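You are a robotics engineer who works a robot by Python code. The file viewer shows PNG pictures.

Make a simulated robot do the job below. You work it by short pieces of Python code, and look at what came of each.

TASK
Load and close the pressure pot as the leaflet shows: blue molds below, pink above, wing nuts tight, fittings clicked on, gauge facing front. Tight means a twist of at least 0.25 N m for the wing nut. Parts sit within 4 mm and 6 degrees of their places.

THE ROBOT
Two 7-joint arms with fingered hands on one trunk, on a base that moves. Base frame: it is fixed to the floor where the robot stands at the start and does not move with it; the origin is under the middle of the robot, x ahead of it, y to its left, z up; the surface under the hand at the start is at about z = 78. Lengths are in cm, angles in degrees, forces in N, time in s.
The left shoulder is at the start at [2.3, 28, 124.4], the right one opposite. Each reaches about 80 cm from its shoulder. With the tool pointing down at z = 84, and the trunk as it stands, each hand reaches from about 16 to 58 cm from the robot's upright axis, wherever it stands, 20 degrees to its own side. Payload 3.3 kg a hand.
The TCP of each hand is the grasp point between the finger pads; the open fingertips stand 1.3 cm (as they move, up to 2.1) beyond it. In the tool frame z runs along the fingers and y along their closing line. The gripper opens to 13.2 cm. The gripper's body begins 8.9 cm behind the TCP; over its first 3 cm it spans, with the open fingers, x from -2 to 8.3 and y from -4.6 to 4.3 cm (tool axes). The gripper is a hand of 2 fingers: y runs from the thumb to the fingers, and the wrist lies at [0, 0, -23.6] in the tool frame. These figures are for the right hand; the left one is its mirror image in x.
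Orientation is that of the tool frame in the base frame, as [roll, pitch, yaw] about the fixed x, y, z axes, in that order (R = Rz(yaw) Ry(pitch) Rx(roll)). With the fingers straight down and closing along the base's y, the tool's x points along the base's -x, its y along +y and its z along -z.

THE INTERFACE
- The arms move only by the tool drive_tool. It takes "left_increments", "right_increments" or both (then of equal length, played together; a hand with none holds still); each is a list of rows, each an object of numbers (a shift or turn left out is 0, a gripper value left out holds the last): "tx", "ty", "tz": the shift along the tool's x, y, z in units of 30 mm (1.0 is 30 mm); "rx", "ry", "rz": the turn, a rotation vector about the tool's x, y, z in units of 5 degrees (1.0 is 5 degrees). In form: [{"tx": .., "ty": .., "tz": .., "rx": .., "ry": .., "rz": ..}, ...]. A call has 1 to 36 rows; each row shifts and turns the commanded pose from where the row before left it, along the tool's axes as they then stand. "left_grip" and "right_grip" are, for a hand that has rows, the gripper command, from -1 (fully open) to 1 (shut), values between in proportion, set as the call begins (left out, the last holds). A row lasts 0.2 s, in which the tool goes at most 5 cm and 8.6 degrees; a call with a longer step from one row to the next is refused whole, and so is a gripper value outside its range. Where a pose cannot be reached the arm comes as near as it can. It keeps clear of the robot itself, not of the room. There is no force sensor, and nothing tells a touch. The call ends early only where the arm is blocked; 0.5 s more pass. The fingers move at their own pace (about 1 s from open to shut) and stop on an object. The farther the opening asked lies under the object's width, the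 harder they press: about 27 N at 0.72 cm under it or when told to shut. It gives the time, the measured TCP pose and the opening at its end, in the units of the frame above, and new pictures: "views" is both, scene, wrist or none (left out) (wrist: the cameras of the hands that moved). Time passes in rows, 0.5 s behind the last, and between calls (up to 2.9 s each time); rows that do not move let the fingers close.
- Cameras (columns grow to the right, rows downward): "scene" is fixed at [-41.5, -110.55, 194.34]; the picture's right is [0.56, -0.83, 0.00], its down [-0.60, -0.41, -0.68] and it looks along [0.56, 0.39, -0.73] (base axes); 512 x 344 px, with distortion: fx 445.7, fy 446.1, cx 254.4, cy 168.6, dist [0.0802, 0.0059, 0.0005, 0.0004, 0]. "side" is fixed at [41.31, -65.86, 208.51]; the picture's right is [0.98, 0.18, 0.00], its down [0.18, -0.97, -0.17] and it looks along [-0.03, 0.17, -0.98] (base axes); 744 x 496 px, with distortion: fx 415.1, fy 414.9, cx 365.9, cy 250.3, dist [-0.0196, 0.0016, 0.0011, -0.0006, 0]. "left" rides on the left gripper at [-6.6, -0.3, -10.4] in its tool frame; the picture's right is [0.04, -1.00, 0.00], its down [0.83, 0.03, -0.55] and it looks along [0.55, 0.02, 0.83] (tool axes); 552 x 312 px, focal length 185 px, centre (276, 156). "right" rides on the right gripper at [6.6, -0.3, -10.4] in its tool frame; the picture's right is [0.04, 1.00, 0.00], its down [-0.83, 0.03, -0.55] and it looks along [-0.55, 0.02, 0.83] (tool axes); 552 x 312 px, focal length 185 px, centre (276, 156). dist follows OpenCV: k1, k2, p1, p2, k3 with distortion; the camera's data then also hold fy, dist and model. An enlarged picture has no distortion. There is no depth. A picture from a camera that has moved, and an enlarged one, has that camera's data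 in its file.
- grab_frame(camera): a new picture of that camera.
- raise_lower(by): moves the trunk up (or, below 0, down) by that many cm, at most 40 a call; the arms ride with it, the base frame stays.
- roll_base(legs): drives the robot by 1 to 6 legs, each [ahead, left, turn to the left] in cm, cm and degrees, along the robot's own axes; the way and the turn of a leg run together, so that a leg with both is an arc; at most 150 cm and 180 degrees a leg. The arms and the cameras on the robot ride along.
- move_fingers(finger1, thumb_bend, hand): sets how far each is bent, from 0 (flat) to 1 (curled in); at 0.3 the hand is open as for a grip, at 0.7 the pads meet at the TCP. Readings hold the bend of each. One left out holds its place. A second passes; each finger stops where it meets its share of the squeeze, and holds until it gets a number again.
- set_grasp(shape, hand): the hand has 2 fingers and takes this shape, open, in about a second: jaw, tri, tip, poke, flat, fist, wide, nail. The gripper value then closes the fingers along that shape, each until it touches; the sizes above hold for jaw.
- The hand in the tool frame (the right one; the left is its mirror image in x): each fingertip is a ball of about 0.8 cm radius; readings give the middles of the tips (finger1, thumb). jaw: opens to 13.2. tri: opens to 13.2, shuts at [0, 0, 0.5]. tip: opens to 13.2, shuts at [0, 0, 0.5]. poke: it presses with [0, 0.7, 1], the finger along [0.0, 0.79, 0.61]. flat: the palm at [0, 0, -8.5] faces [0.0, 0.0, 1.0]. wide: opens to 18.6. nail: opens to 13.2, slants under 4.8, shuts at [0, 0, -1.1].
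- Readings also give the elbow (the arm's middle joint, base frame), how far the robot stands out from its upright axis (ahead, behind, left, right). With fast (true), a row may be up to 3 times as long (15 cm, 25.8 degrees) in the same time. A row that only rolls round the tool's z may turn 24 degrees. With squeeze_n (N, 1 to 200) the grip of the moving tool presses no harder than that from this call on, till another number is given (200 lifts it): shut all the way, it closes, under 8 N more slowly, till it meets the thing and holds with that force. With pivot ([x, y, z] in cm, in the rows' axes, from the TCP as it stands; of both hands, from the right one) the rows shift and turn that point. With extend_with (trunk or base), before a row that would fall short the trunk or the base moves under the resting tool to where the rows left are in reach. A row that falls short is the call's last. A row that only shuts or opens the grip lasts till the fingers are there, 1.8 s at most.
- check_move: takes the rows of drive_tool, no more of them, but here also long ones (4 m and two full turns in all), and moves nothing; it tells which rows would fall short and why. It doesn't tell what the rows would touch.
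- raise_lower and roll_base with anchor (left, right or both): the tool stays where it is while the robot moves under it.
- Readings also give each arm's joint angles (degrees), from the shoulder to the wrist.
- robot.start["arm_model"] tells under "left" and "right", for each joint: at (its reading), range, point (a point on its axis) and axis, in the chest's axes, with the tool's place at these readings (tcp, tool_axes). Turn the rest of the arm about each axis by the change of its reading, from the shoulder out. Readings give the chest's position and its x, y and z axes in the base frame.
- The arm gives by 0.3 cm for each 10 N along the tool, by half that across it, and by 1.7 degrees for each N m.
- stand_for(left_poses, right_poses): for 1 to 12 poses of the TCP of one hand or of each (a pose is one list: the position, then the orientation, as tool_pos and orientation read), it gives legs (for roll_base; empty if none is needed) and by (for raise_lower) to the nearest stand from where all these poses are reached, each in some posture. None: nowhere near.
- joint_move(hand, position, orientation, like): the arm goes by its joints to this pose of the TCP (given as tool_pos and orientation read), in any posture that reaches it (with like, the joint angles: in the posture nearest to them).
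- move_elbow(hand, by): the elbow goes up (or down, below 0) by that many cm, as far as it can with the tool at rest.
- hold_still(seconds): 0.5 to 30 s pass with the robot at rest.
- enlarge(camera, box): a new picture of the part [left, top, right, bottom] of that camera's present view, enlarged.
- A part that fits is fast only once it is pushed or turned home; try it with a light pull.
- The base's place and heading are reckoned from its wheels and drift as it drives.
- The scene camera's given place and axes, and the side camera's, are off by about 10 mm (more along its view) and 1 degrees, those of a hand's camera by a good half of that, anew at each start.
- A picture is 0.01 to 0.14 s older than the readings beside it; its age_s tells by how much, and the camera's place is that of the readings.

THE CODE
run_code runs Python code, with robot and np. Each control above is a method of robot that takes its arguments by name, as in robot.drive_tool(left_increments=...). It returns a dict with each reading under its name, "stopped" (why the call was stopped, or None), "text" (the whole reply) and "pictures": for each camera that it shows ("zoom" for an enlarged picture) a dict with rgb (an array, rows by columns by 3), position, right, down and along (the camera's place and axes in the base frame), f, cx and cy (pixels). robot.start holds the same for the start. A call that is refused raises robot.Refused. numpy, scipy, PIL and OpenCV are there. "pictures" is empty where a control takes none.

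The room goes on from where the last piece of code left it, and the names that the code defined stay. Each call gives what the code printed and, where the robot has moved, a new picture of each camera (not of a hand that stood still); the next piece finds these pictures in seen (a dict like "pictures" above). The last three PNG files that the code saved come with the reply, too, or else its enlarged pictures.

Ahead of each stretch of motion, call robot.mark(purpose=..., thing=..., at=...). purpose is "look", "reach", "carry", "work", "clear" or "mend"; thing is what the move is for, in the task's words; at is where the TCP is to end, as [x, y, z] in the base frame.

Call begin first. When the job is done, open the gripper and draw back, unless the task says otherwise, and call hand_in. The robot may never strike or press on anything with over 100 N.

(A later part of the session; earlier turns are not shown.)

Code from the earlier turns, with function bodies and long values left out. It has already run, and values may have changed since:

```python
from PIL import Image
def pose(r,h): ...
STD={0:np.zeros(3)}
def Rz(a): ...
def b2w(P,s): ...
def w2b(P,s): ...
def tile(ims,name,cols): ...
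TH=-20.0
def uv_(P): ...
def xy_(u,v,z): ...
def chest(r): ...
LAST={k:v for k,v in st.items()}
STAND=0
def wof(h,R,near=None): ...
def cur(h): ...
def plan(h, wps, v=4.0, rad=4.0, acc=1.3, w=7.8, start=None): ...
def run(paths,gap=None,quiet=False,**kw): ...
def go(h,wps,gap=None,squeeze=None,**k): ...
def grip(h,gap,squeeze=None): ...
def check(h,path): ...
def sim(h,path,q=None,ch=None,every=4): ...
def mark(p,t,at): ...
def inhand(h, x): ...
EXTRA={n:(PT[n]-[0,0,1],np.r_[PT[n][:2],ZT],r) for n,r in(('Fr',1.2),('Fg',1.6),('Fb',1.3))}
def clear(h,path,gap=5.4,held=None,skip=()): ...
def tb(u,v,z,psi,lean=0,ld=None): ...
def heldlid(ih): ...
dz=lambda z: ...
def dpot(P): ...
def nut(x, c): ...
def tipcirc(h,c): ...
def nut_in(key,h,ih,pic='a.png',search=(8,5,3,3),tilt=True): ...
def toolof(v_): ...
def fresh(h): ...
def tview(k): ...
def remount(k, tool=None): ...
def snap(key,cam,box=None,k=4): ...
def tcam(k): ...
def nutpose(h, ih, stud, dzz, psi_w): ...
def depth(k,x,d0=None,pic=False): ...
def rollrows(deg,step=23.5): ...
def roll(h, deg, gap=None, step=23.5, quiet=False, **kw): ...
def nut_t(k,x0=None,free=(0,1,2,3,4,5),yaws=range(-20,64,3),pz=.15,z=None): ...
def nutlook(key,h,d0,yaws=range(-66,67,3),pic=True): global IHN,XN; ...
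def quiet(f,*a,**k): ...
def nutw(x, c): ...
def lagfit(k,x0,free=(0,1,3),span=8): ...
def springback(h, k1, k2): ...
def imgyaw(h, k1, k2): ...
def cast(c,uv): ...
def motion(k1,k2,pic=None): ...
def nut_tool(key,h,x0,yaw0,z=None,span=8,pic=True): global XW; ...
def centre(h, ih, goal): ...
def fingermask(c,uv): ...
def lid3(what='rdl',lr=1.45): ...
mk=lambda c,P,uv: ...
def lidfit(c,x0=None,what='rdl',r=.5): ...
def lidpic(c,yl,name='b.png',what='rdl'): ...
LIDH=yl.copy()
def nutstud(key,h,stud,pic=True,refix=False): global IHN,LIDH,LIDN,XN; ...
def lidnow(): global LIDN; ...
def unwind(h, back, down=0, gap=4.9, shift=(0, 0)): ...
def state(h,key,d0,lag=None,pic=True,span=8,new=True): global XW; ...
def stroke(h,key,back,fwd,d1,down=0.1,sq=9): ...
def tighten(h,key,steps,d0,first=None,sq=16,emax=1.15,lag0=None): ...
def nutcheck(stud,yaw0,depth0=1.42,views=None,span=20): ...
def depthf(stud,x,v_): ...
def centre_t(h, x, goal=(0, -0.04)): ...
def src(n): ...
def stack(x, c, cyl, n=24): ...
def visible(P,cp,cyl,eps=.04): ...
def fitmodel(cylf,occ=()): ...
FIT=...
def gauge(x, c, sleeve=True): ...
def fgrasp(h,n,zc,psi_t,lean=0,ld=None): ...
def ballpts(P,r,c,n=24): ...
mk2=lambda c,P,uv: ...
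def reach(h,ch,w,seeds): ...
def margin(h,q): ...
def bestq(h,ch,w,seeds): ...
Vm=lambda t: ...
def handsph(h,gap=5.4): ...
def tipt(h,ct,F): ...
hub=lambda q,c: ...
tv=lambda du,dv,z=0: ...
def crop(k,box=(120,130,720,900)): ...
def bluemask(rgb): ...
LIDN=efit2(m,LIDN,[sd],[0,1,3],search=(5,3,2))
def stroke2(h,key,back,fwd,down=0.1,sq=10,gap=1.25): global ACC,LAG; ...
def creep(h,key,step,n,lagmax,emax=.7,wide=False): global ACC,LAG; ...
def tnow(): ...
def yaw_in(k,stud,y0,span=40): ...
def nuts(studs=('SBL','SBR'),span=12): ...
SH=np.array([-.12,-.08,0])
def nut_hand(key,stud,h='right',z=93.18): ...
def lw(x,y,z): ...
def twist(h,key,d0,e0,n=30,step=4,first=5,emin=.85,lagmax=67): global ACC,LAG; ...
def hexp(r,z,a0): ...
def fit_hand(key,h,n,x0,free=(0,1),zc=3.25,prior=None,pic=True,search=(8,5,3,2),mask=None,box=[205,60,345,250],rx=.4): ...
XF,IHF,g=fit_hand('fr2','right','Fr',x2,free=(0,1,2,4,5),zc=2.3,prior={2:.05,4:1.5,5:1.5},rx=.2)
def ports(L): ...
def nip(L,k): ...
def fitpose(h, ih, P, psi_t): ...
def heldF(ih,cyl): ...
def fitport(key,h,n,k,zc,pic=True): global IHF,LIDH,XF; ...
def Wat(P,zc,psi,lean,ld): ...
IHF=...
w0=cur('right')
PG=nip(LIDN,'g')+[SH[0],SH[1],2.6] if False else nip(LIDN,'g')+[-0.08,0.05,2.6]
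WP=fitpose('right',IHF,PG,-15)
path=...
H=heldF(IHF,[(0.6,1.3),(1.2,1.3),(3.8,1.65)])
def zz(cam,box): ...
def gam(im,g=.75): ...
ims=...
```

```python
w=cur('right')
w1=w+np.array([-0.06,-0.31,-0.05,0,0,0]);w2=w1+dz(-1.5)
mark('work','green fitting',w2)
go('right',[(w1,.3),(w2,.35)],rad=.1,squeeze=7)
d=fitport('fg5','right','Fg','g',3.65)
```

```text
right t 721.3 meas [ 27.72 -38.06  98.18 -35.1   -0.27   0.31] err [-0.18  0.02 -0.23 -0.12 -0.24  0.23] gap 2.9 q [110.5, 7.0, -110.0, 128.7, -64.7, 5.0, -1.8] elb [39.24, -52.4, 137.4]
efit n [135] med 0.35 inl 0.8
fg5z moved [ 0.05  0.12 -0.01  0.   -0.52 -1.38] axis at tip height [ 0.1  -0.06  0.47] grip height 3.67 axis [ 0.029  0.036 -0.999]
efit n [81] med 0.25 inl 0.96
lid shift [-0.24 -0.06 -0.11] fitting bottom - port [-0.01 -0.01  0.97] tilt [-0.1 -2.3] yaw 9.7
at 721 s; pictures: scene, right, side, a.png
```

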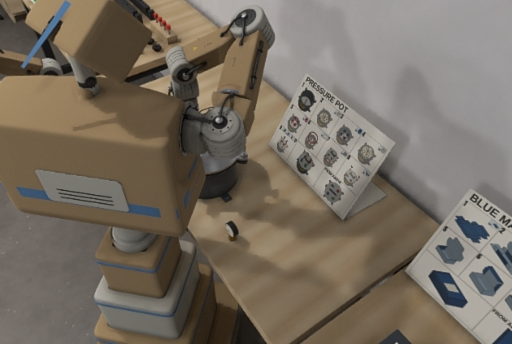

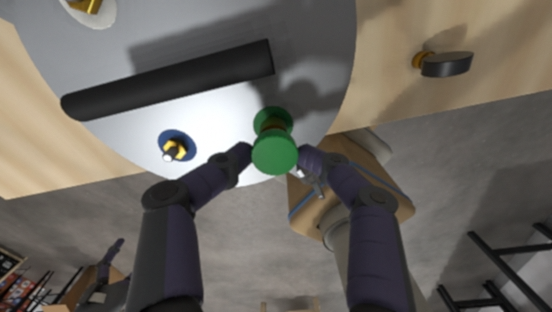

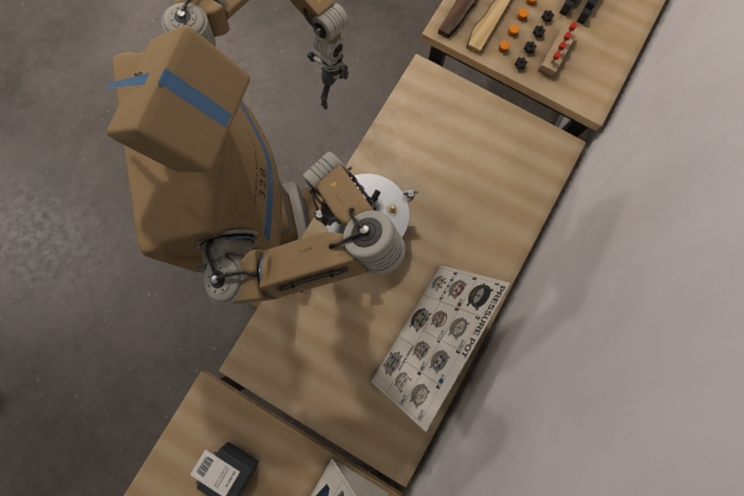

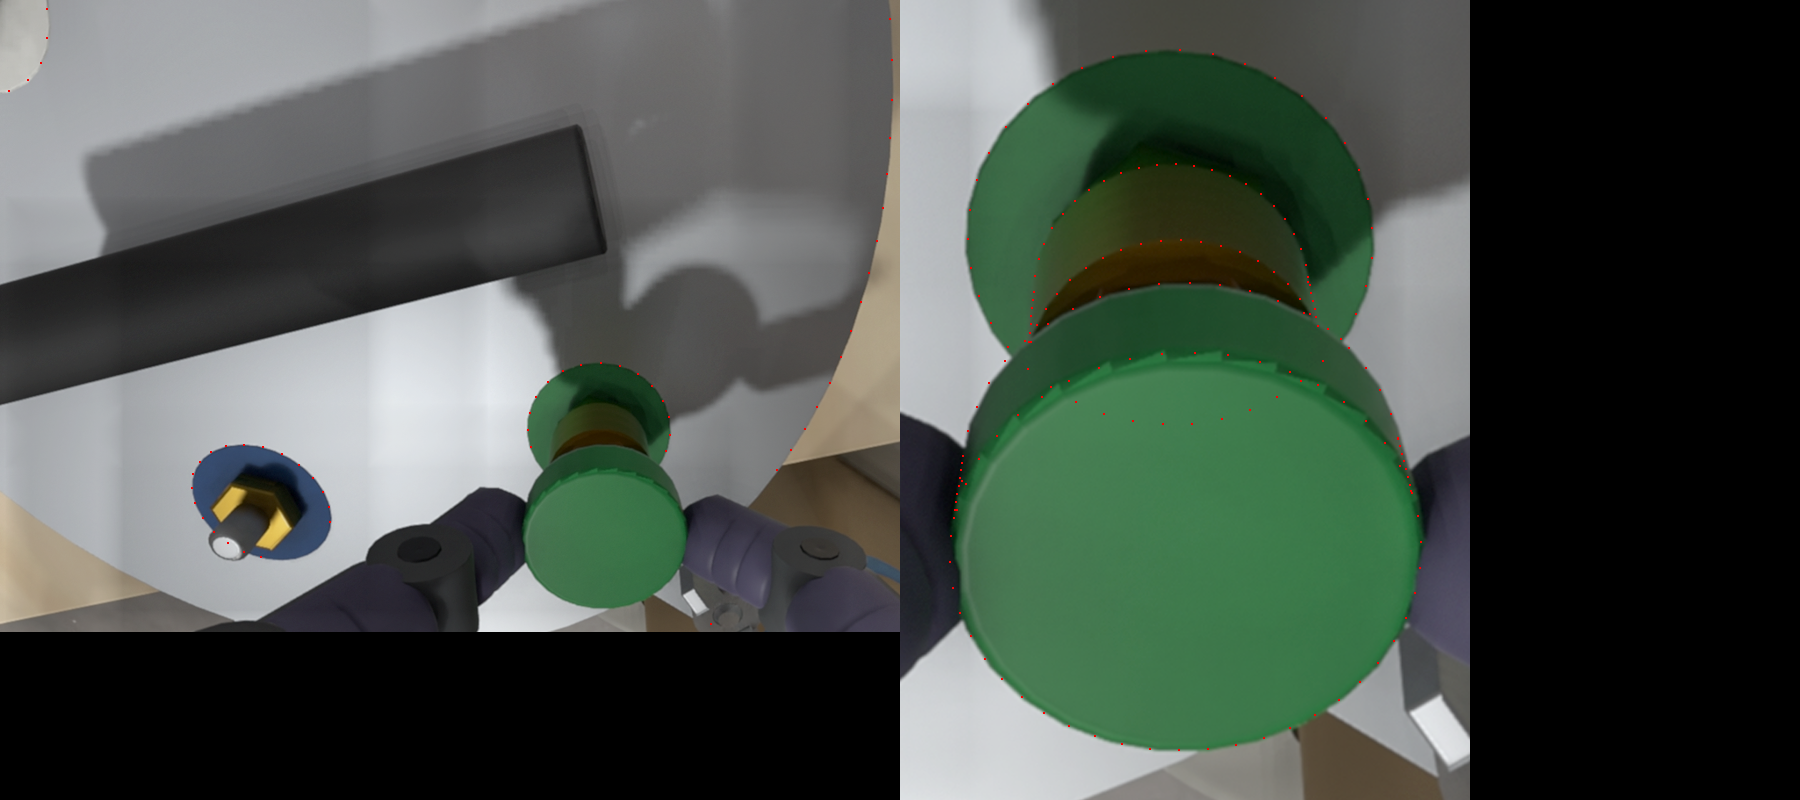

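```python
w=cur('right');W_G0=w.copy()
w1=w+np.array([0,0.11,-0.1,0,0,0]);w2=w1+dz(-0.6)
mark('work','green fitting',w2)
go('right',[(w1,.2),(w2,.2)],rad=.1,squeeze=14)
d=fitport('fg6','right','Fg','g',3.65);print(LAST['right_fingertips'])
```

```text
right t 722.4 meas [ 27.75 -38.03  97.88 -35.    -0.27   0.31] err [-0.15 -0.06  0.17 -0.02 -0.24  0.23] gap 2.91 q [109.9, 6.8, -110.4, 128.3, -64.6, 4.3, -2.1] elb [39.12, -52.11, 136.93]
efit n [132] med 0.36 inl 0.73
fg6z moved [ 0.03 -0.1   0.18  0.    0.05  2.4 ] axis at tip height [ 0.1  -0.13  0.47] grip height 3.48 axis [ 0.005  0.001 -1.   ]
efit n [83] med 0.29 inl 0.92
lid shift [-0.2  -0.14 -0.04] fitting bottom - port [ 0.01 -0.    0.79] tilt [-0.   0.1] yaw 9.8
[[-0.03, 1.98, 0.36], [-0.06, -2.33, 0.42]]
at 722 s; pictures: scene, right, side, a.png
```

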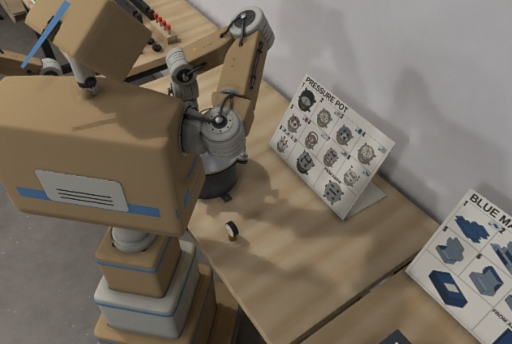

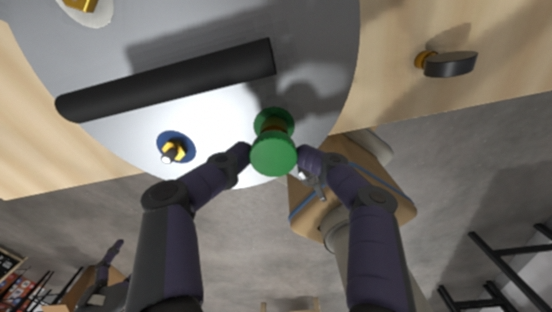

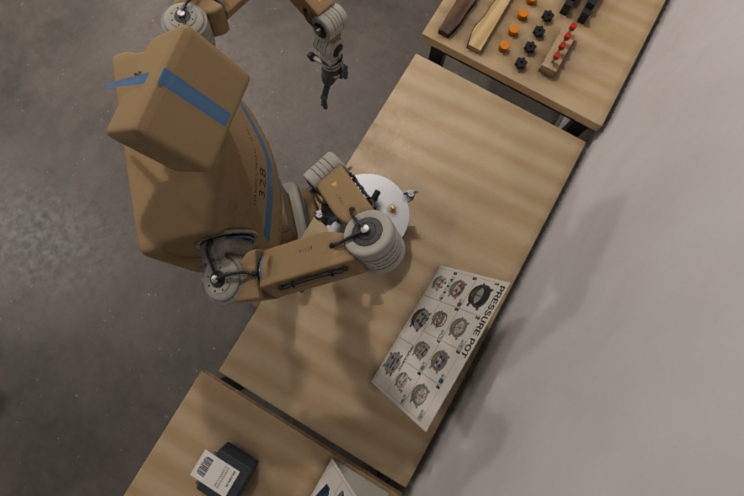

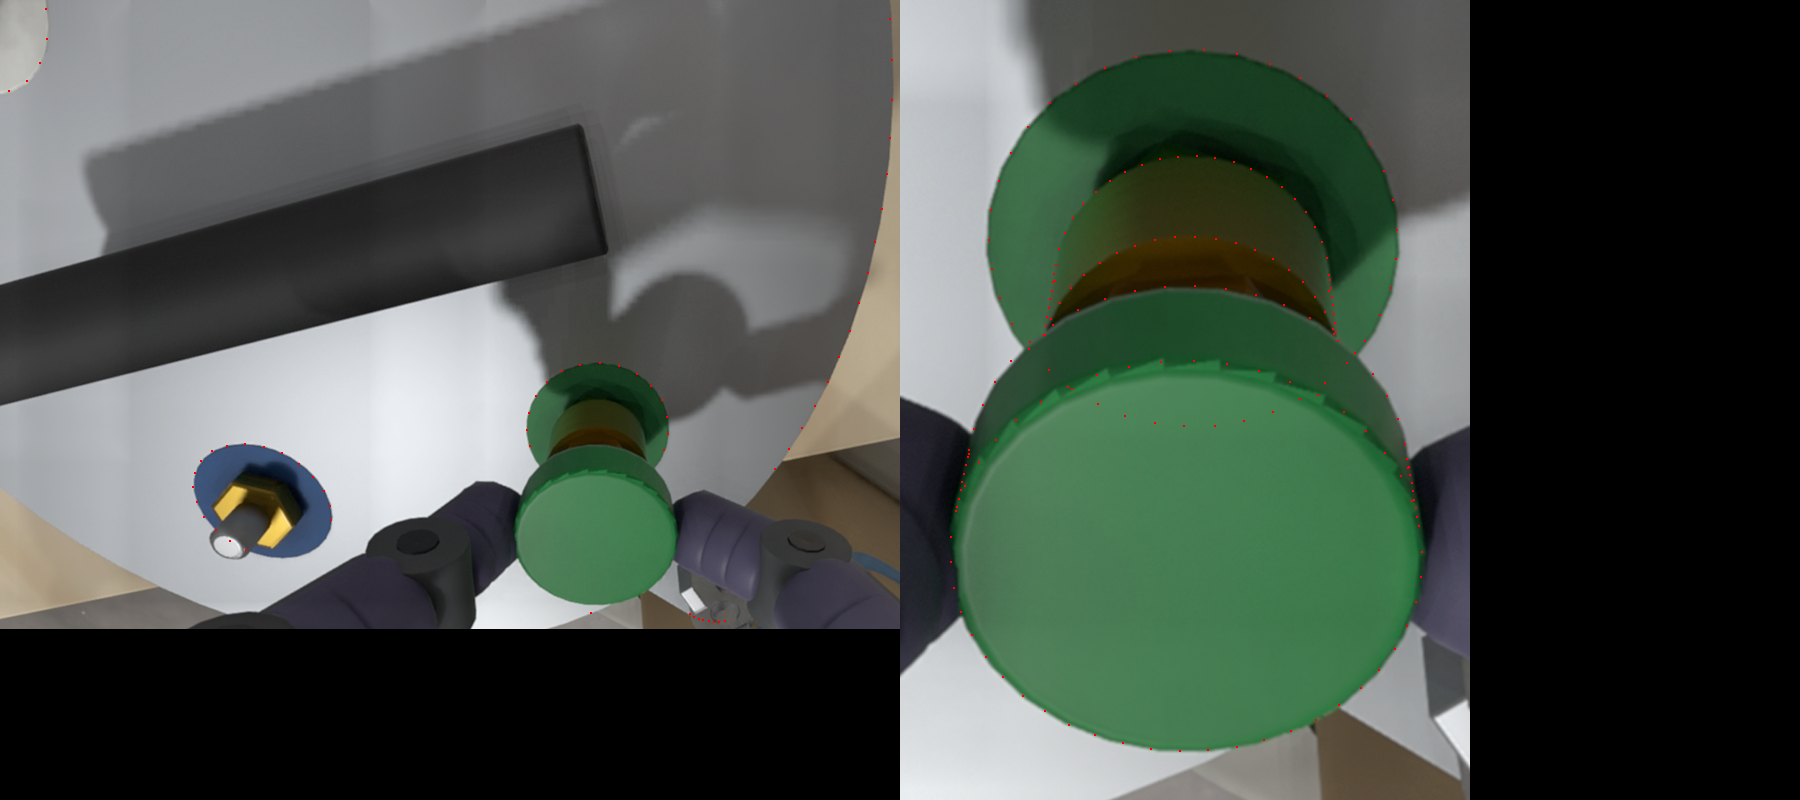

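```python
w=cur('right');print(w);w2=w.copy();w2[2]=98.62
mark('work','green fitting',w2)
go('right',[(w2,.4)],squeeze=14)
d=fitport('fg7','right','Fg','g',3.65,pic=False);print(LAST['right_fingertips'])
```

```text
[ 27.89864653 -37.96749467  97.71306432 -34.98319968  -0.03273231   0.08155328]
right t 723.5 meas [ 27.74 -38.02  98.35 -35.    -0.07   0.42] err [-0.16 -0.05 -0.27 -0.02 -0.04  0.34] gap 2.74 q [110.5, 7.0, -109.8, 128.3, -64.9, 5.4, -2.1] elb [38.83, -52.04, 137.27]
efit n [139] med 0.29 inl 0.75
fg7z moved [-0.04  0.03 -0.42  0.   -0.13 -0.14] axis at tip height [ 0.05 -0.12  0.47] grip height 3.91 axis [ 0.005  0.004 -1.   ]
efit n [81] med 0.25 inl 0.94
lid shift [-0.27 -0.11  0.  ] fitting bottom - port [ 0.02 -0.    0.79] tilt [0.  0.1] yaw 9.8
[[0.1, 1.98, 0.48], [0.02, -2.27, 0.46]]
at 723 s; pictures: scene, right, side, 4684_zoom.png, 4685_zoom.png, 4686_zoom.png
```

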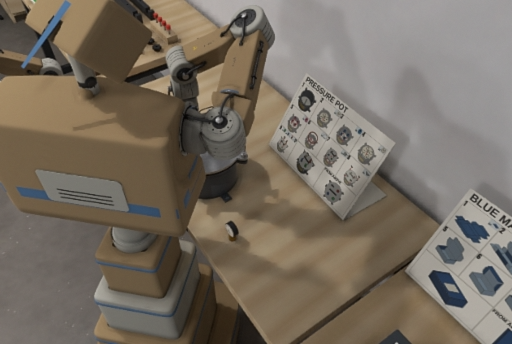

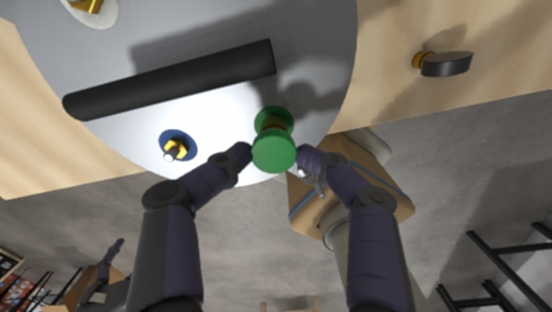

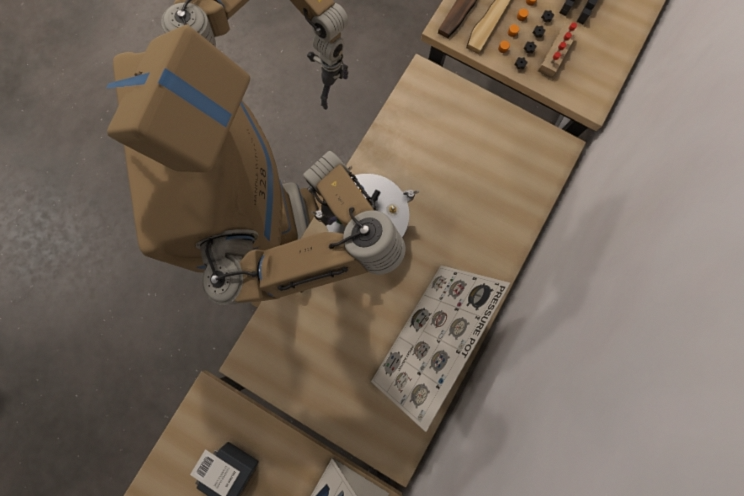

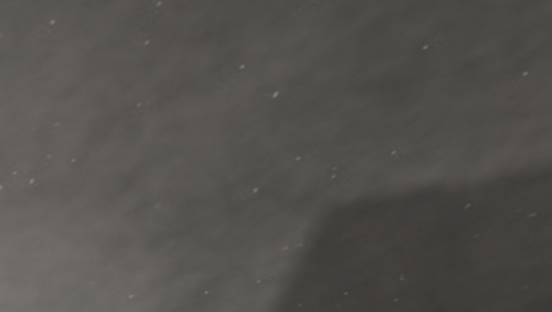

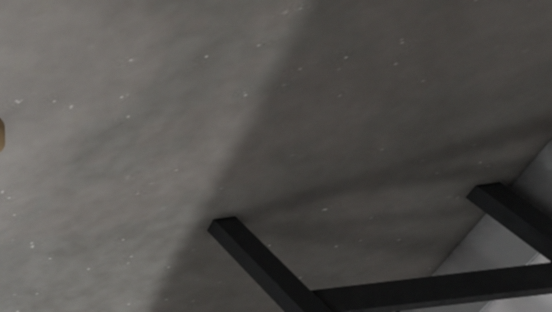

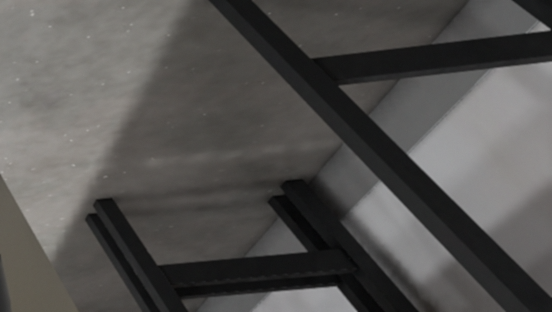

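```python
XGs=XF.copy();EXTRA['Fg']=(XGs[:3]+[0,0,1],XGs[:3]+[0,0,3.6],1.7)
ch=chest(LAST);q0=np.array(LAST['right_joint angles'],float);print(ch[0])
Pw=nip(LIDN,'w')+[0,0,.8]
seeds=[q0,np.array([90,116,-132,115,-50,-16,-118.]),np.array([60,60,-120,135,-60,0,0.])]
for psi in (-90,90):
  for lean,ld in [(0,0),(10,90),(15,90),(20,90),(25,90),(30,90),(15,-90)]:
    o=[]
    for P,up in [(FIT['Fw'][:3],0),(FIT['Fw'][:3],4),(Pw,0),(Pw,3)]:
        q=bestq('right',ch,Wat(P,4.9,psi,lean,ld)+dz(up),seeds)
        o.append(None if q is None else (round(margin('right',q)),int(q[6])))
    print(psi,lean,ld,o)
```

```text
[  0.53 -37.62 128.24]
-90 0 0 [None, None, (17, 33), (16, 34)]
-90 10 90 [(3, 76), None, (13, 26), (13, 26)]
-90 15 90 [(7, 74), None, (10, 20), (10, 20)]
-90 20 90 [(11, 73), (2, 81), None, None]
-90 25 90 [(11, 70), (7, 77), None, None]
-90 30 90 [(12, 68), (13, 74), None, None]
-90 15 -90 [None, None, (21, 37), (20, 39)]
90 0 0 [None, None, (18, -145), (18, -144)]
90 10 90 [(3, -103), None, (14, -152), (14, -152)]
90 15 90 [(7, -105), None, (10, -159), (10, -159)]
90 20 90 [(11, -106), (2, -98), (0, -165), None]
90 25 90 [(12, -109), (7, -102), None, None]
90 30 90 [(11, -111), (13, -105), None, None]
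90 15 -90 [None, None, (23, -141), (22, -140)]
at 723 s; pictures: none, as the robot has not moved
```

```python
for dzc in (0,3):
  ch2=(ch[0]+[0,0,dzc],ch[1])
  for psi in (0,180):
    for lean,ld in [(0,0),(10,0),(15,0),(20,0),(25,0),(30,0)]:
      o=[]
      for P,up in [(FIT['Fw'][:3],0),(FIT['Fw'][:3],2),(FIT['Fw'][:3]+xy_(4,0,0)-xy_(0,0,0),3),(Pw,0),(Pw,3)]:
        q=bestq('right',ch2,Wat(P,4.9,psi,lean,ld)+dz(up),seeds)
        o.append(None if q is None else (round(margin('right',q)),int(q[6])))
      print(dzc,psi,lean,ld,o)
```

```text
0 0 0 0 [None, None, None, (17, -56), (17, -55)]
0 0 10 0 [(3, -58), None, (1, -62), (18, -64), (18, -63)]
0 0 15 0 [(6, -68), (1, -62), (5, -70), (19, -69), (19, -67)]
0 0 20 0 [(10, -75), (5, -70), (9, -76), (19, -73), (19, -71)]
0 0 25 0 [(14, -81), (10, -77), (14, -82), (20, -77), (20, -75)]
0 0 30 0 [(19, -85), (14, -82), (19, -87), (21, -81), (21, -79)]
0 180 0 0 [None, None, None, (16, 123), (16, 124)]
0 180 10 0 [(3, 121), None, (1, 117), (17, 114), (16, 115)]
0 180 15 0 [(6, 111), (1, 117), (5, 109), (17, 109), (17, 111)]
0 180 20 0 [(10, 104), (5, 109), (9, 102), (17, 105), (17, 106)]
0 180 25 0 [(14, 98), (10, 102), (14, 97), (17, 100), (17, 102)]
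0 180 30 0 [(19, 94), (14, 97), (19, 92), (18, 96), (18, 98)]
3 0 0 0 [(6, -35), (1, -21), (1, -44), (17, -57), (17, -56)]
3 0 10 0 [(10, -69), (5, -61), (7, -70), (19, -66), (18, -64)]
3 0 15 0 [(13, -76), (8, -71), (11, -77), (19, -70), (19, -69)]
3 0 20 0 [(16, -82), (12, -77), (15, -82), (20, -75), (19, -73)]
3 0 25 0 [(20, -86), (16, -83), (20, -87), (20, -79), (20, -77)]
3 0 30 0 [(25, -90), (21, -87), (25, -90), (22, -83), (21, -81)]
3 180 0 0 [(6, 144), (1, 157), (1, 135), (16, 121), (16, 123)]
3 180 10 0 [(10, 110), (5, 118), (7, 109), (17, 112), (17, 114)]
3 180 15 0 [(13, 103), (8, 108), (11, 102), (17, 107), (17, 109)]
3 180 20 0 [(16, 97), (12, 102), (15, 97), (17, 103), (17, 105)]
3 180 25 0 [(20, 93), (16, 96), (20, 92), (17, 98), (17, 100)]
3 180 30 0 [(25, 89), (21, 92), (25, 88), (18, 93), (18, 96)]
at 723 s; pictures: none, as the robot has not moved
```

```python
pw=FIT['Fw'][3]-180-TH;print(pw)
WW=Wat(FIT['Fw'][:3],5.0,pw,22,pw);U=np.r_[w2b(xy_(1,0,0),STAND)-w2b(xy_(0,0,0),STAND),0,0,0]
WH=WW+U*1.6+dz(1.2)
path=plan('right',[(tb(-5.6,-5.5,101.2,-13,2,0),1.5),tb(3.5,-16,100.5,-5,14,0),tb(6,-25,91,pw,22,pw),WW+U*5+dz(2.5),(WH,1.5)],v=3.5)
print(len(path));clear('right',path[1:],gap=7.2);r=check('right',path);sim('right',path,every=2)
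```

```text
1.2967865290131044
15
clear {'pot': (3.7, 2, [5.0, -21.0, 95.0]), 'handle': (0.9, 0, [-1.0, -11.0, 101.0]), 'Fw': (1.5, 0, [-5.0, -27.0, 85.0]), 'nutBR': (1.6, 2, [5.0, -21.0, 95.0]), 'Fr': (3.4, 2, [1.0, -13.0, 101.0]), 'Fg': (2.2, 0, [-3.0, -8.0, 101.0])}
check 15 every row is in reach
right fingertips at the last pose, as now bent (base frame): [[20.2, -60.4, 84.1], [21.5, -56.4, 84.1]]
0 [ 28.  -38.1  99.5 -34.3   0.6  -0.2] [ 112.   10. -109.  128.  -64.    7.   -5.] 0.0 elbow [ 39. -53. 138.]
2 [ 29.3 -41.5 101.  -31.1   4.5  -1.6] [ 114.   22. -109.  133.  -63.   11.  -15.] 0.0 elbow [ 40. -59. 139.]
4 [ 31.8 -48.  100.7 -27.1  10.1  -3.7] [ 114.   41. -115.  135.  -64.   14.  -36.] 0.01 elbow [ 40. -69. 137.]
6 [ 32.9 -54.   97.9 -23.3  15.2  -5.4] [ 112.   56. -121.  132.  -65.   15.  -59.] 0.0 elbow [ 39. -76. 134.]
8 [ 32.5 -58.8  93.  -20.   19.2  -6.6] [ 105.   64. -128.  125.  -63.   12.  -79.] 0.0 elbow [ 37. -80. 130.]
10 [ 28.1 -60.2  88.3 -18.7  20.8  -7.1] [  96.   66. -132.  127.  -55.    2.  -83.] 0.0 elbow [ 36. -80. 128.]
12 [ 23.2 -59.3  85.6 -18.7  20.8  -7.1] [  86.   63. -134.  132.  -48.   -9.  -80.] 0.0 elbow [ 37. -79. 125.]
14 [ 21.1 -58.6  84.7 -18.7  20.8  -7.1] [  82.   60. -134.  134.  -45.  -14.  -78.] 0.0 elbow [ 38. -78. 124.]
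at 723 s; pictures: scene, side
```

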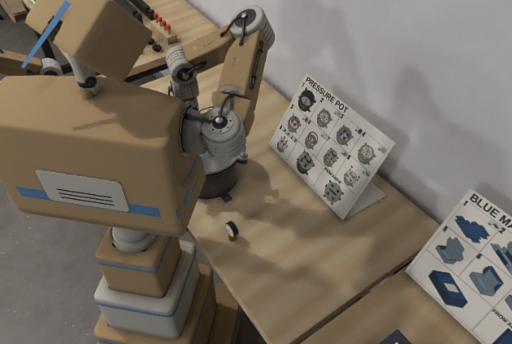

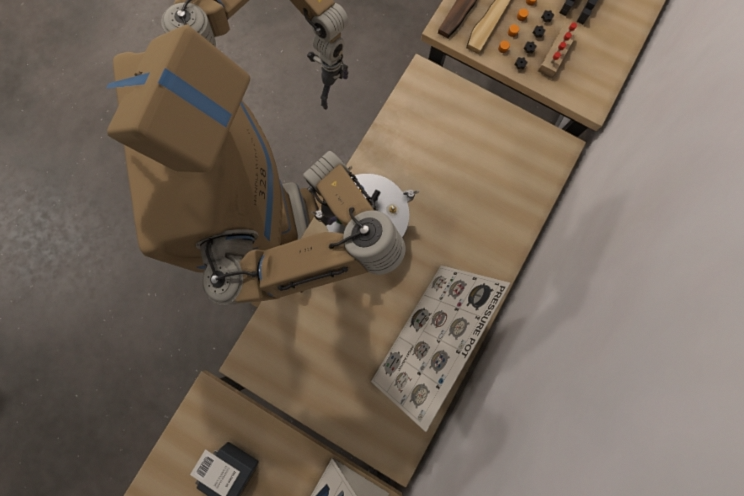

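```python
a=tb(-5.7,-5.5,101.9,-13,2,0)
path=plan('right',[(a,1.5),tb(3,-17,101.3,-5,14,0),tb(6,-26,91.5,pw,22,pw),WW+U*5+dz(2.5),(WH,1.5)],v=3.5)
clear('right',path[1:],gap=7.2);r=check('right',path)
assert 'every row' in r['text']
mark('clear','green fitting',a)
grip('right',7.2,squeeze=7)
mark('reach','gauge',WH)
run({'right':path},squeeze_n=7)
x,ih,g=fit_hand('fw1','right','Fw',FIT['Fw'],free=(0,1,3),zc=4.9,box=[185,50,365,250])
print(x.round(2))
```

```text
clear {'pot': (4.9, 0, [4.0, -20.0, 98.0]), 'handle': (2.0, 0, [-1.0, -12.0, 102.0]), 'nutFR': (4.6, 1, [-6.0, -5.0, 101.0]), 'Fw': (1.5, 0, [-5.0, -27.0, 85.0]), 'nutBR': (2.8, 2, [5.0, -22.0, 95.0]), 'Fr': (4.7, 2, [1.0, -15.0, 101.0]), 'Fg': (2.5, 0, [-5.0, -7.0, 102.0])}
check 16 every row is in reach
right fingertips at the last pose, as now bent (base frame): [[20.2, -60.4, 84.1], [21.5, -56.3, 84.1]]
right t 724.6 meas [ 27.85 -37.97  98.54 -35.1   -0.13   0.34] err [-0.05 -0.   -0.08 -0.12 -0.1   0.25] gap 7.08 q [110.7, 7.1, -109.6, 128.4, -64.9, 5.7, -2.1] elb [39.08, -52.14, 137.3]
 tips [[0.07, 4.33, 0.51], [-0.07, -4.44, 0.52]] bend [0.49, 0.48]
right t 728.8 meas [ 21.03 -58.59  84.6  -18.86  20.79  -6.9 ] err [-0.1  -0.01 -0.12 -0.17 -0.05  0.15] gap 7.12 q [75.2, 62.1, -123.8, 134.7, -51.1, -15.9, -76.4] elb [36.63, -79.07, 122.36]
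efit n [110] med 0.71 inl 0.65
fw1 moved [-0.05 -0.09  0.    0.89  0.    0.  ] axis at tip height [-1.65  0.03  0.47] grip height 6.7 axis [-0.373  0.003 -0.928]
[ 20.13 -58.97  78.08 162.19   0.     0.     4.9    2.32   0.88   0.91   2.17]
at 729 s; pictures: scene, right, side, a.png
```

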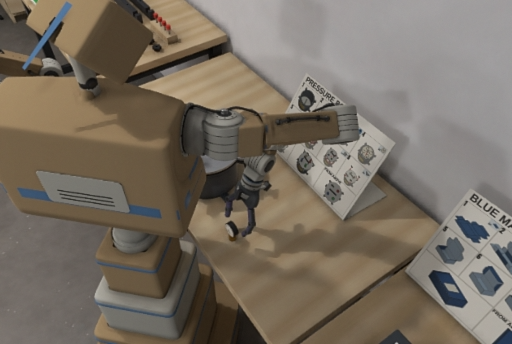

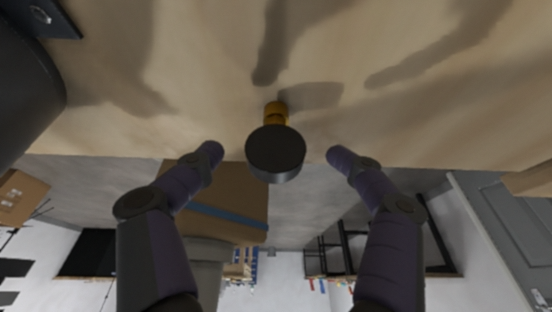

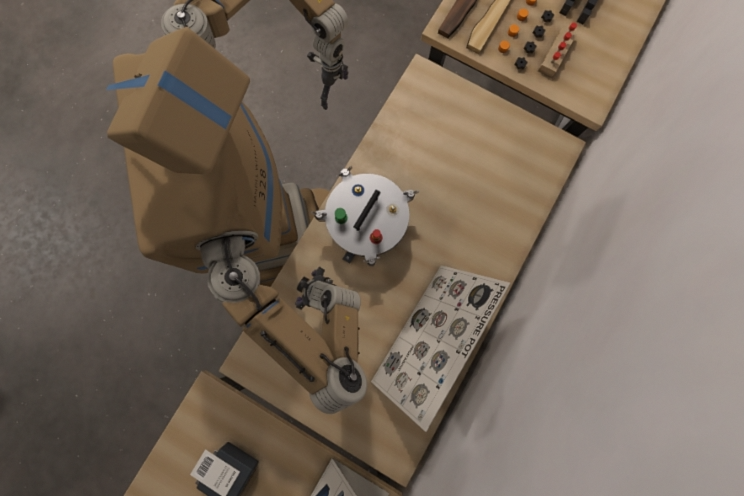

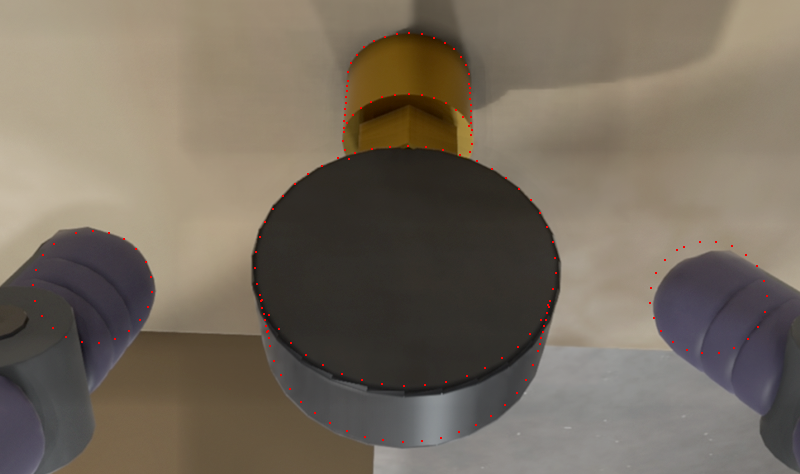

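```python
XW_=x.copy()
ims=[gam(zz('right',b)) for b in ([255,160,375,260],[360,160,470,260],[0,150,140,250],[430,160,552,260])]
tile([i.resize((900,int(900*i.height/i.width))) for i in ims],'a.png',2)
```

```text
at 729 s; pictures: a.png
```

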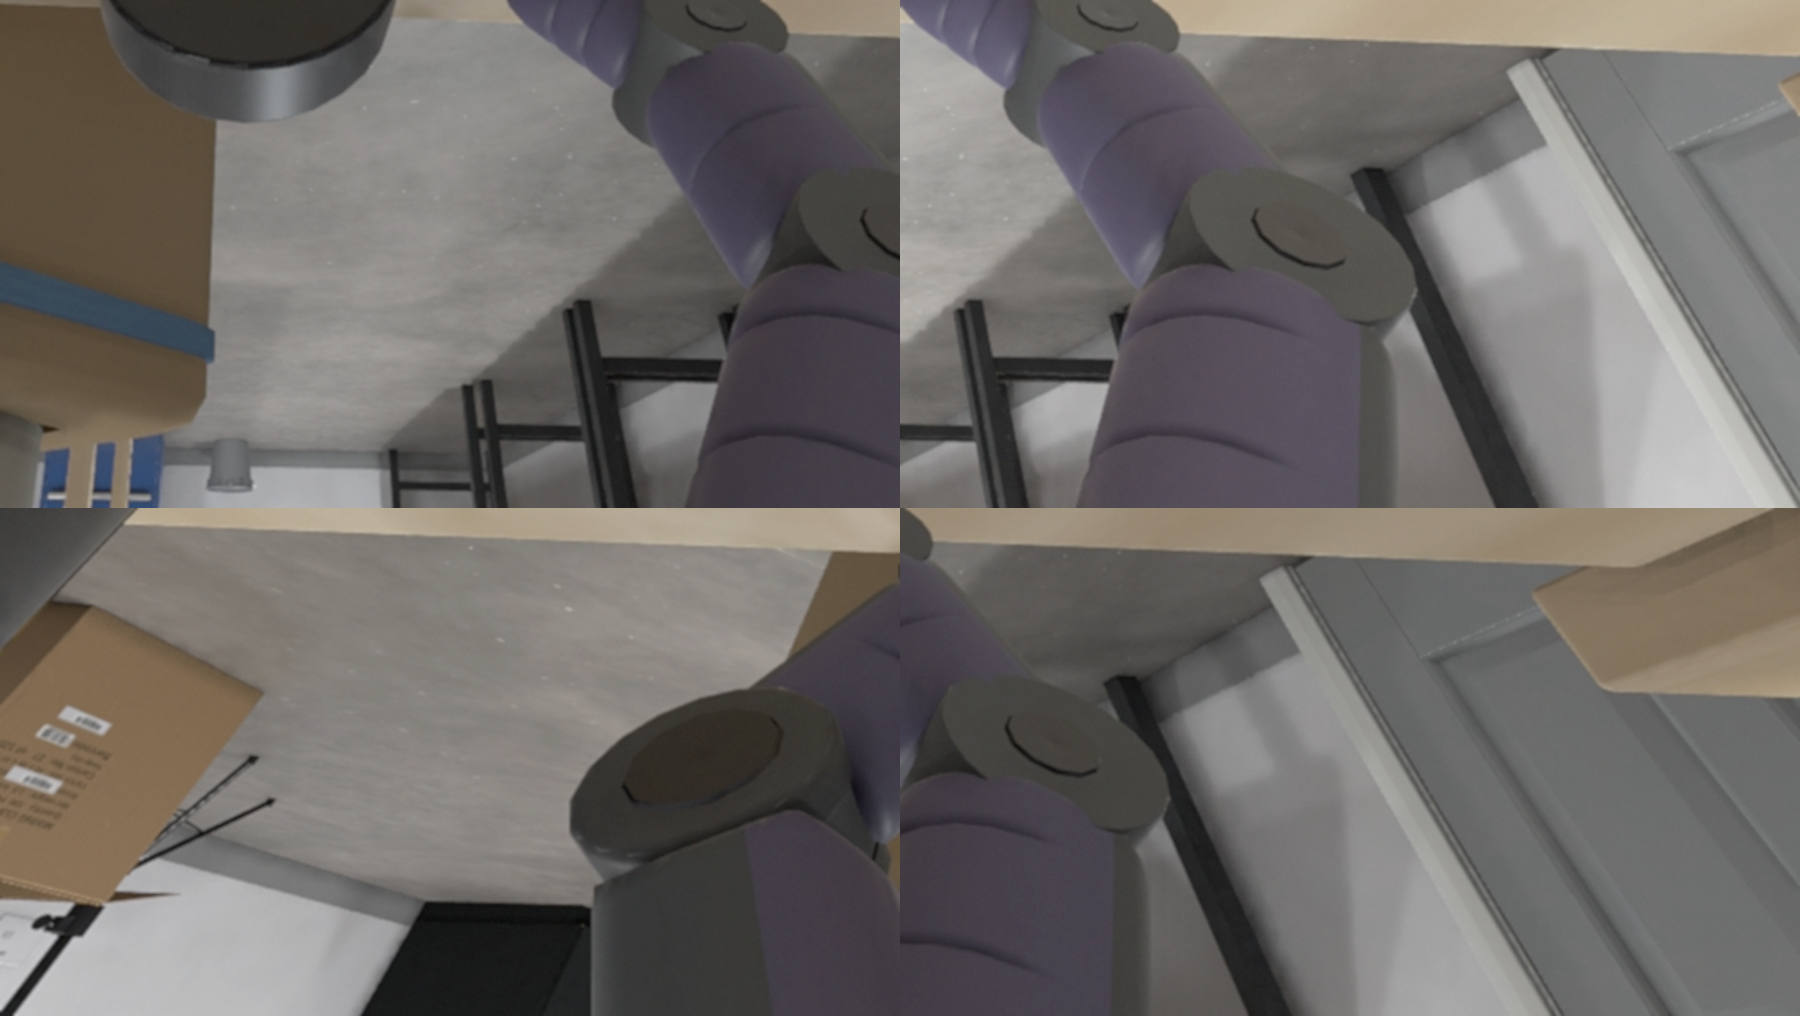

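```python
FIT['Fw']=XW_.copy()
ih=inhand('right',XW_);gc=ih[0]+ih[1]@[0,0,4.97];p,R=pose(LAST,'right');dd=R@(gc-[0,-.04,.47]);print(gc.round(2),dd.round(2))
w1=cur('right')+np.r_[dd,0.6,0,0]
mark('reach','gauge',w1)
go('right',[(w1,1.0)],squeeze=8)
x,ih,g=fit_hand('fw2','right','Fw',FIT['Fw'],free=(0,1,3),zc=4.9,rx=.16,box=[185,50,365,250])
gc=ih[0]+ih[1]@[0,0,4.9];print('disc centre in tool',gc.round(2),x[3])
if np.abs(gc-[0,-.04,.5]).max()<.22:
    grip('right',4.2,squeeze=9)
    XF,IHF,g=fit_hand('fw3','right','Fw',x,free=(0,1,3,4,5),zc=4.9,rx=.16,prior={4:1,5:1},box=[185,50,365,250]);print(XF.round(2))
```

```text
[-1.01  0.03  2.08] [-1.47  0.43 -1.11]
right t 729.8 meas [ 19.47 -58.3   83.4  -18.34  20.88  -6.62] err [-0.18 -0.15 -0.2  -0.26  0.04  0.43] gap 7.12 q [71.5, 59.5, -124.2, 134.4, -48.9, -19.7, -76.2] elb [36.93, -78.24, 121.26]
efit n [115] med 0.53 inl 0.72
fw2 moved [ 0.03 -0.14  0.   -0.74  0.    0.  ] axis at tip height [ 0.13 -0.08  0.47] grip height 4.84 axis [-0.373  0.005 -0.928]
disc centre in tool [ 0.1  -0.08  0.41] 161.45252573512164
right t 731.1 meas [ 19.5  -58.26  83.43 -18.36  20.84  -6.72] err [-0.15 -0.11 -0.17 -0.27  0.01  0.34] gap 4.36 q [71.5, 59.5, -124.2, 134.4, -48.9, -19.6, -76.2] elb [36.93, -78.24, 121.26]
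 tips [[-0.04, 2.92, 0.52], [-0.06, -3.0, 0.46]] bend [0.57, 0.57]
efit n [119] med 0.57 inl 0.64
fw3 moved [ 0.01 -0.    0.    0.73 -0.28 -0.24] axis at tip height [ 0.1  -0.    0.47] grip height 4.88 axis [-0.376  0.009 -0.927]
[ 20.17 -59.11  78.08 162.18  -0.28  -0.24   4.9    2.32   0.88   0.91   2.17]
at 731 s; pictures: scene, right, side, a.png
```

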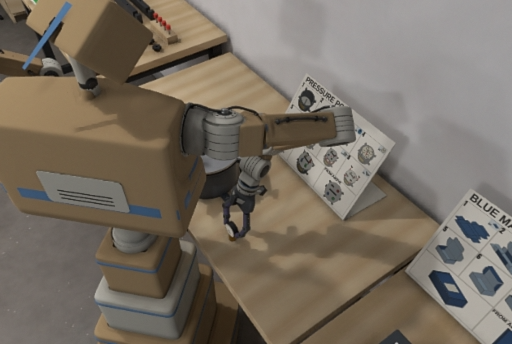

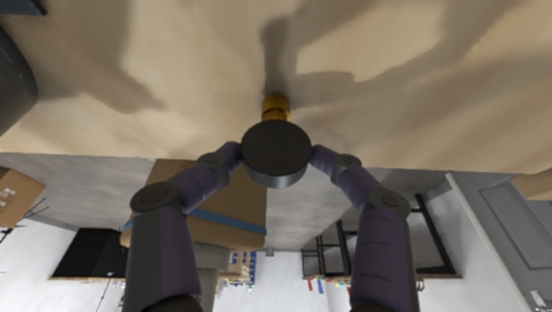

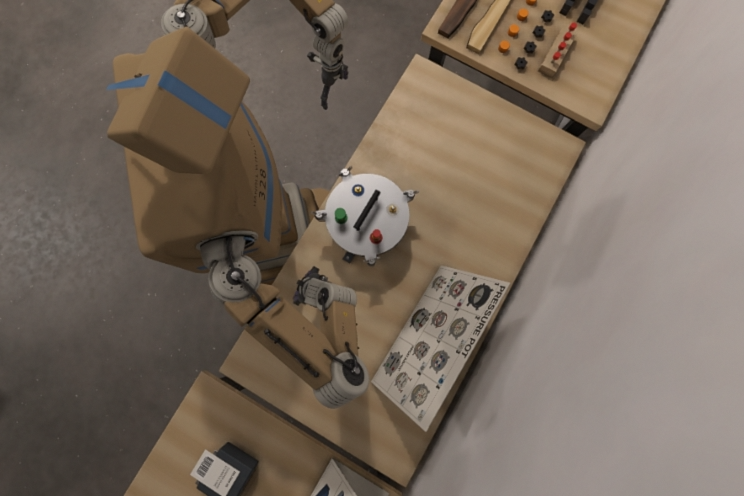

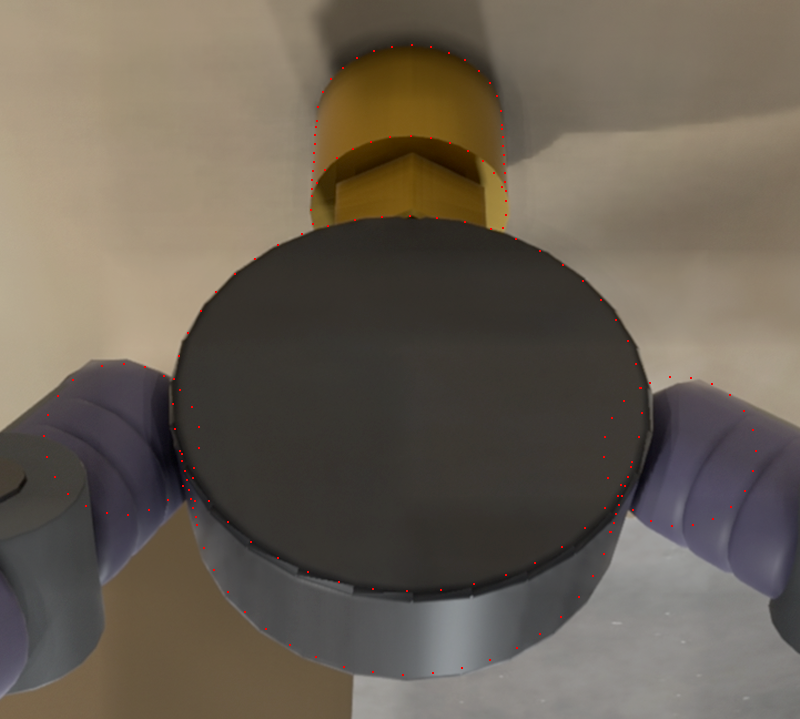

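```python
EXTRA.pop('Fw',None)
def objtarget(h,ih,P,yaw,psi0):
    Ro=Rz(yaw-STD[STAND][2]);R=Ro@ih[1].T
    return np.r_[w2b(P,STAND)-R@ih[0],wof(h,R,psi0)]
YF=LIDN[3]+90
WP=objtarget('right',IHF,nip(LIDN,'w')+[-0.1,-0.03,2.65],YF,-20);print(WP.round(2),uv_(b2w(WP[:3],STAND)))
w0=cur('right')
path=plan('right',[(w0+dz(1.8)+U*.5,1.5),tb(6,-26.5,91,1,22,1),tb(15,-17,101.8,0,22,0),tb(13.5,-1,103,0,22,0),(WP+dz(1.3)+U*.5,2),(WP,.8)],v=3.5,acc=1.0,rad=3.5)
H=heldF(IHF,[(1.0,1.4),(4.9,2.4)])
print(len(path));clear('right',path[1:-3],gap=4.4,held=H);r=check('right',path);sim('right',path,every=3)
```

```text
[ 42.28 -32.84 101.18 -20.71  20.84  -7.33] [  5.71528979   4.62587416 101.17659876]
22
clear {'pot': (2.1, 24, [8.0, 3.0, 103.0]), 'bench': (1.6, 24, [-6.0, -27.0, 86.0]), 'nutBL': (4.8, 24, [8.0, 3.0, 103.0]), 'nutBR': (3.4, 24, [14.0, -10.0, 102.0]), 'Fr': (4.3, 1, [10.0, 2.0, 103.0])}
check 22 every row is in reach
right fingertips at the last pose, as now bent (base frame): [[41.0, -35.5, 100.6], [43.1, -30.0, 100.6]]
0 [ 19.8 -58.2  84.3 -18.1  20.8  -7.1] [  73.   61. -124.  135.  -50.  -18.  -77.] 0.0 elbow [ 37. -79. 122.]
3 [ 25.7 -60.2  88.1 -18.5  20.8  -7.1] [  86.   69. -121.  132.  -59.   -2.  -81.] 0.0 elbow [ 35. -82. 126.]
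6 [ 34.1 -61.1  93.1 -19.2  20.8  -7.2] [  98.   70. -117.  119.  -71.   15.  -89.] 0.0 elbow [ 35. -81. 129.]
9 [ 41.1 -57.6  99.5 -19.8  20.7  -7.4] [ 106.   58. -113.  103.  -80.   28.  -93.] 0.0 elbow [ 38. -77. 132.]
12 [ 45.4 -49.5 102.3 -20.   20.7  -7.5] [ 107.   40. -112.   84.  -81.   35.  -94.] 0.0 elbow [ 41. -68. 134.]
15 [ 46.9 -40.3 102.9 -20.1  20.7  -7.5] [ 105.   20. -114.   64.  -81.   42.  -95.] 0.01 elbow [ 42. -58. 134.]
18 [ 44.  -34.9 102.6 -20.5  20.8  -7.4] [ 103.   14. -109.   64.  -79.   40.  -86.] 0.0 elbow [ 41. -55. 133.]
21 [ 42.3 -32.8 101.2 -20.7  20.8  -7.3] [ 100.   12. -107.   65.  -78.   37.  -81.] 0.01 elbow [ 41. -54. 132.]
at 731 s; pictures: scene, side
```

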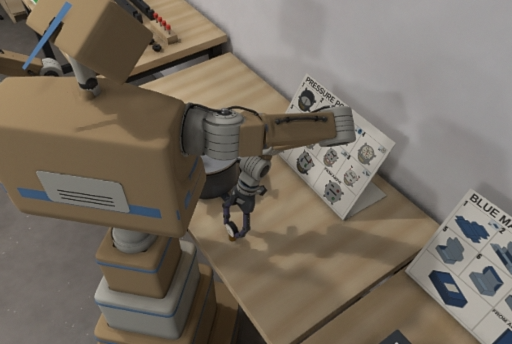

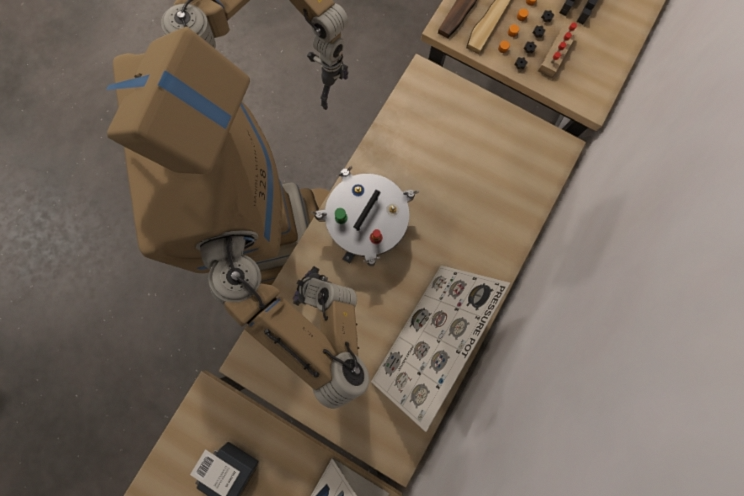

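```python
mark('carry','gauge',WP)
run({'right':path},squeeze_n=9)
d=fitport('fw4','right','Fw','w',4.88);print(LIDH[:6].round(2))
```

```text
right t 736.8 meas [ 42.11 -32.79 101.03 -20.5   20.87  -7.3 ] err [-0.17  0.05 -0.15  0.2   0.03  0.03] gap 4.38 q [103.3, 13.1, -112.9, 71.5, -69.2, 39.5, -74.6] elb [41.02, -55.06, 133.94]
efit n [126] med 0.5 inl 0.76
fw4z moved [ 0.01  0.05  0.03  1.18  1.85 -1.17] axis at tip height [ 0.29 -0.01  0.47] grip height 4.78 axis [-0.341  0.017 -0.94 ]
efit n [124] med 0.45 inl 0.77
lid shift [-0.19  0.08  0.04] fitting bottom - port [-0.07 -0.01  2.49] tilt [ 1.9 -1.2] yaw 161.3
[ 35.76 -36.17  93.23  70.16   0.13  -0.07]
at 737 s; pictures: scene, right, side, a.png
```

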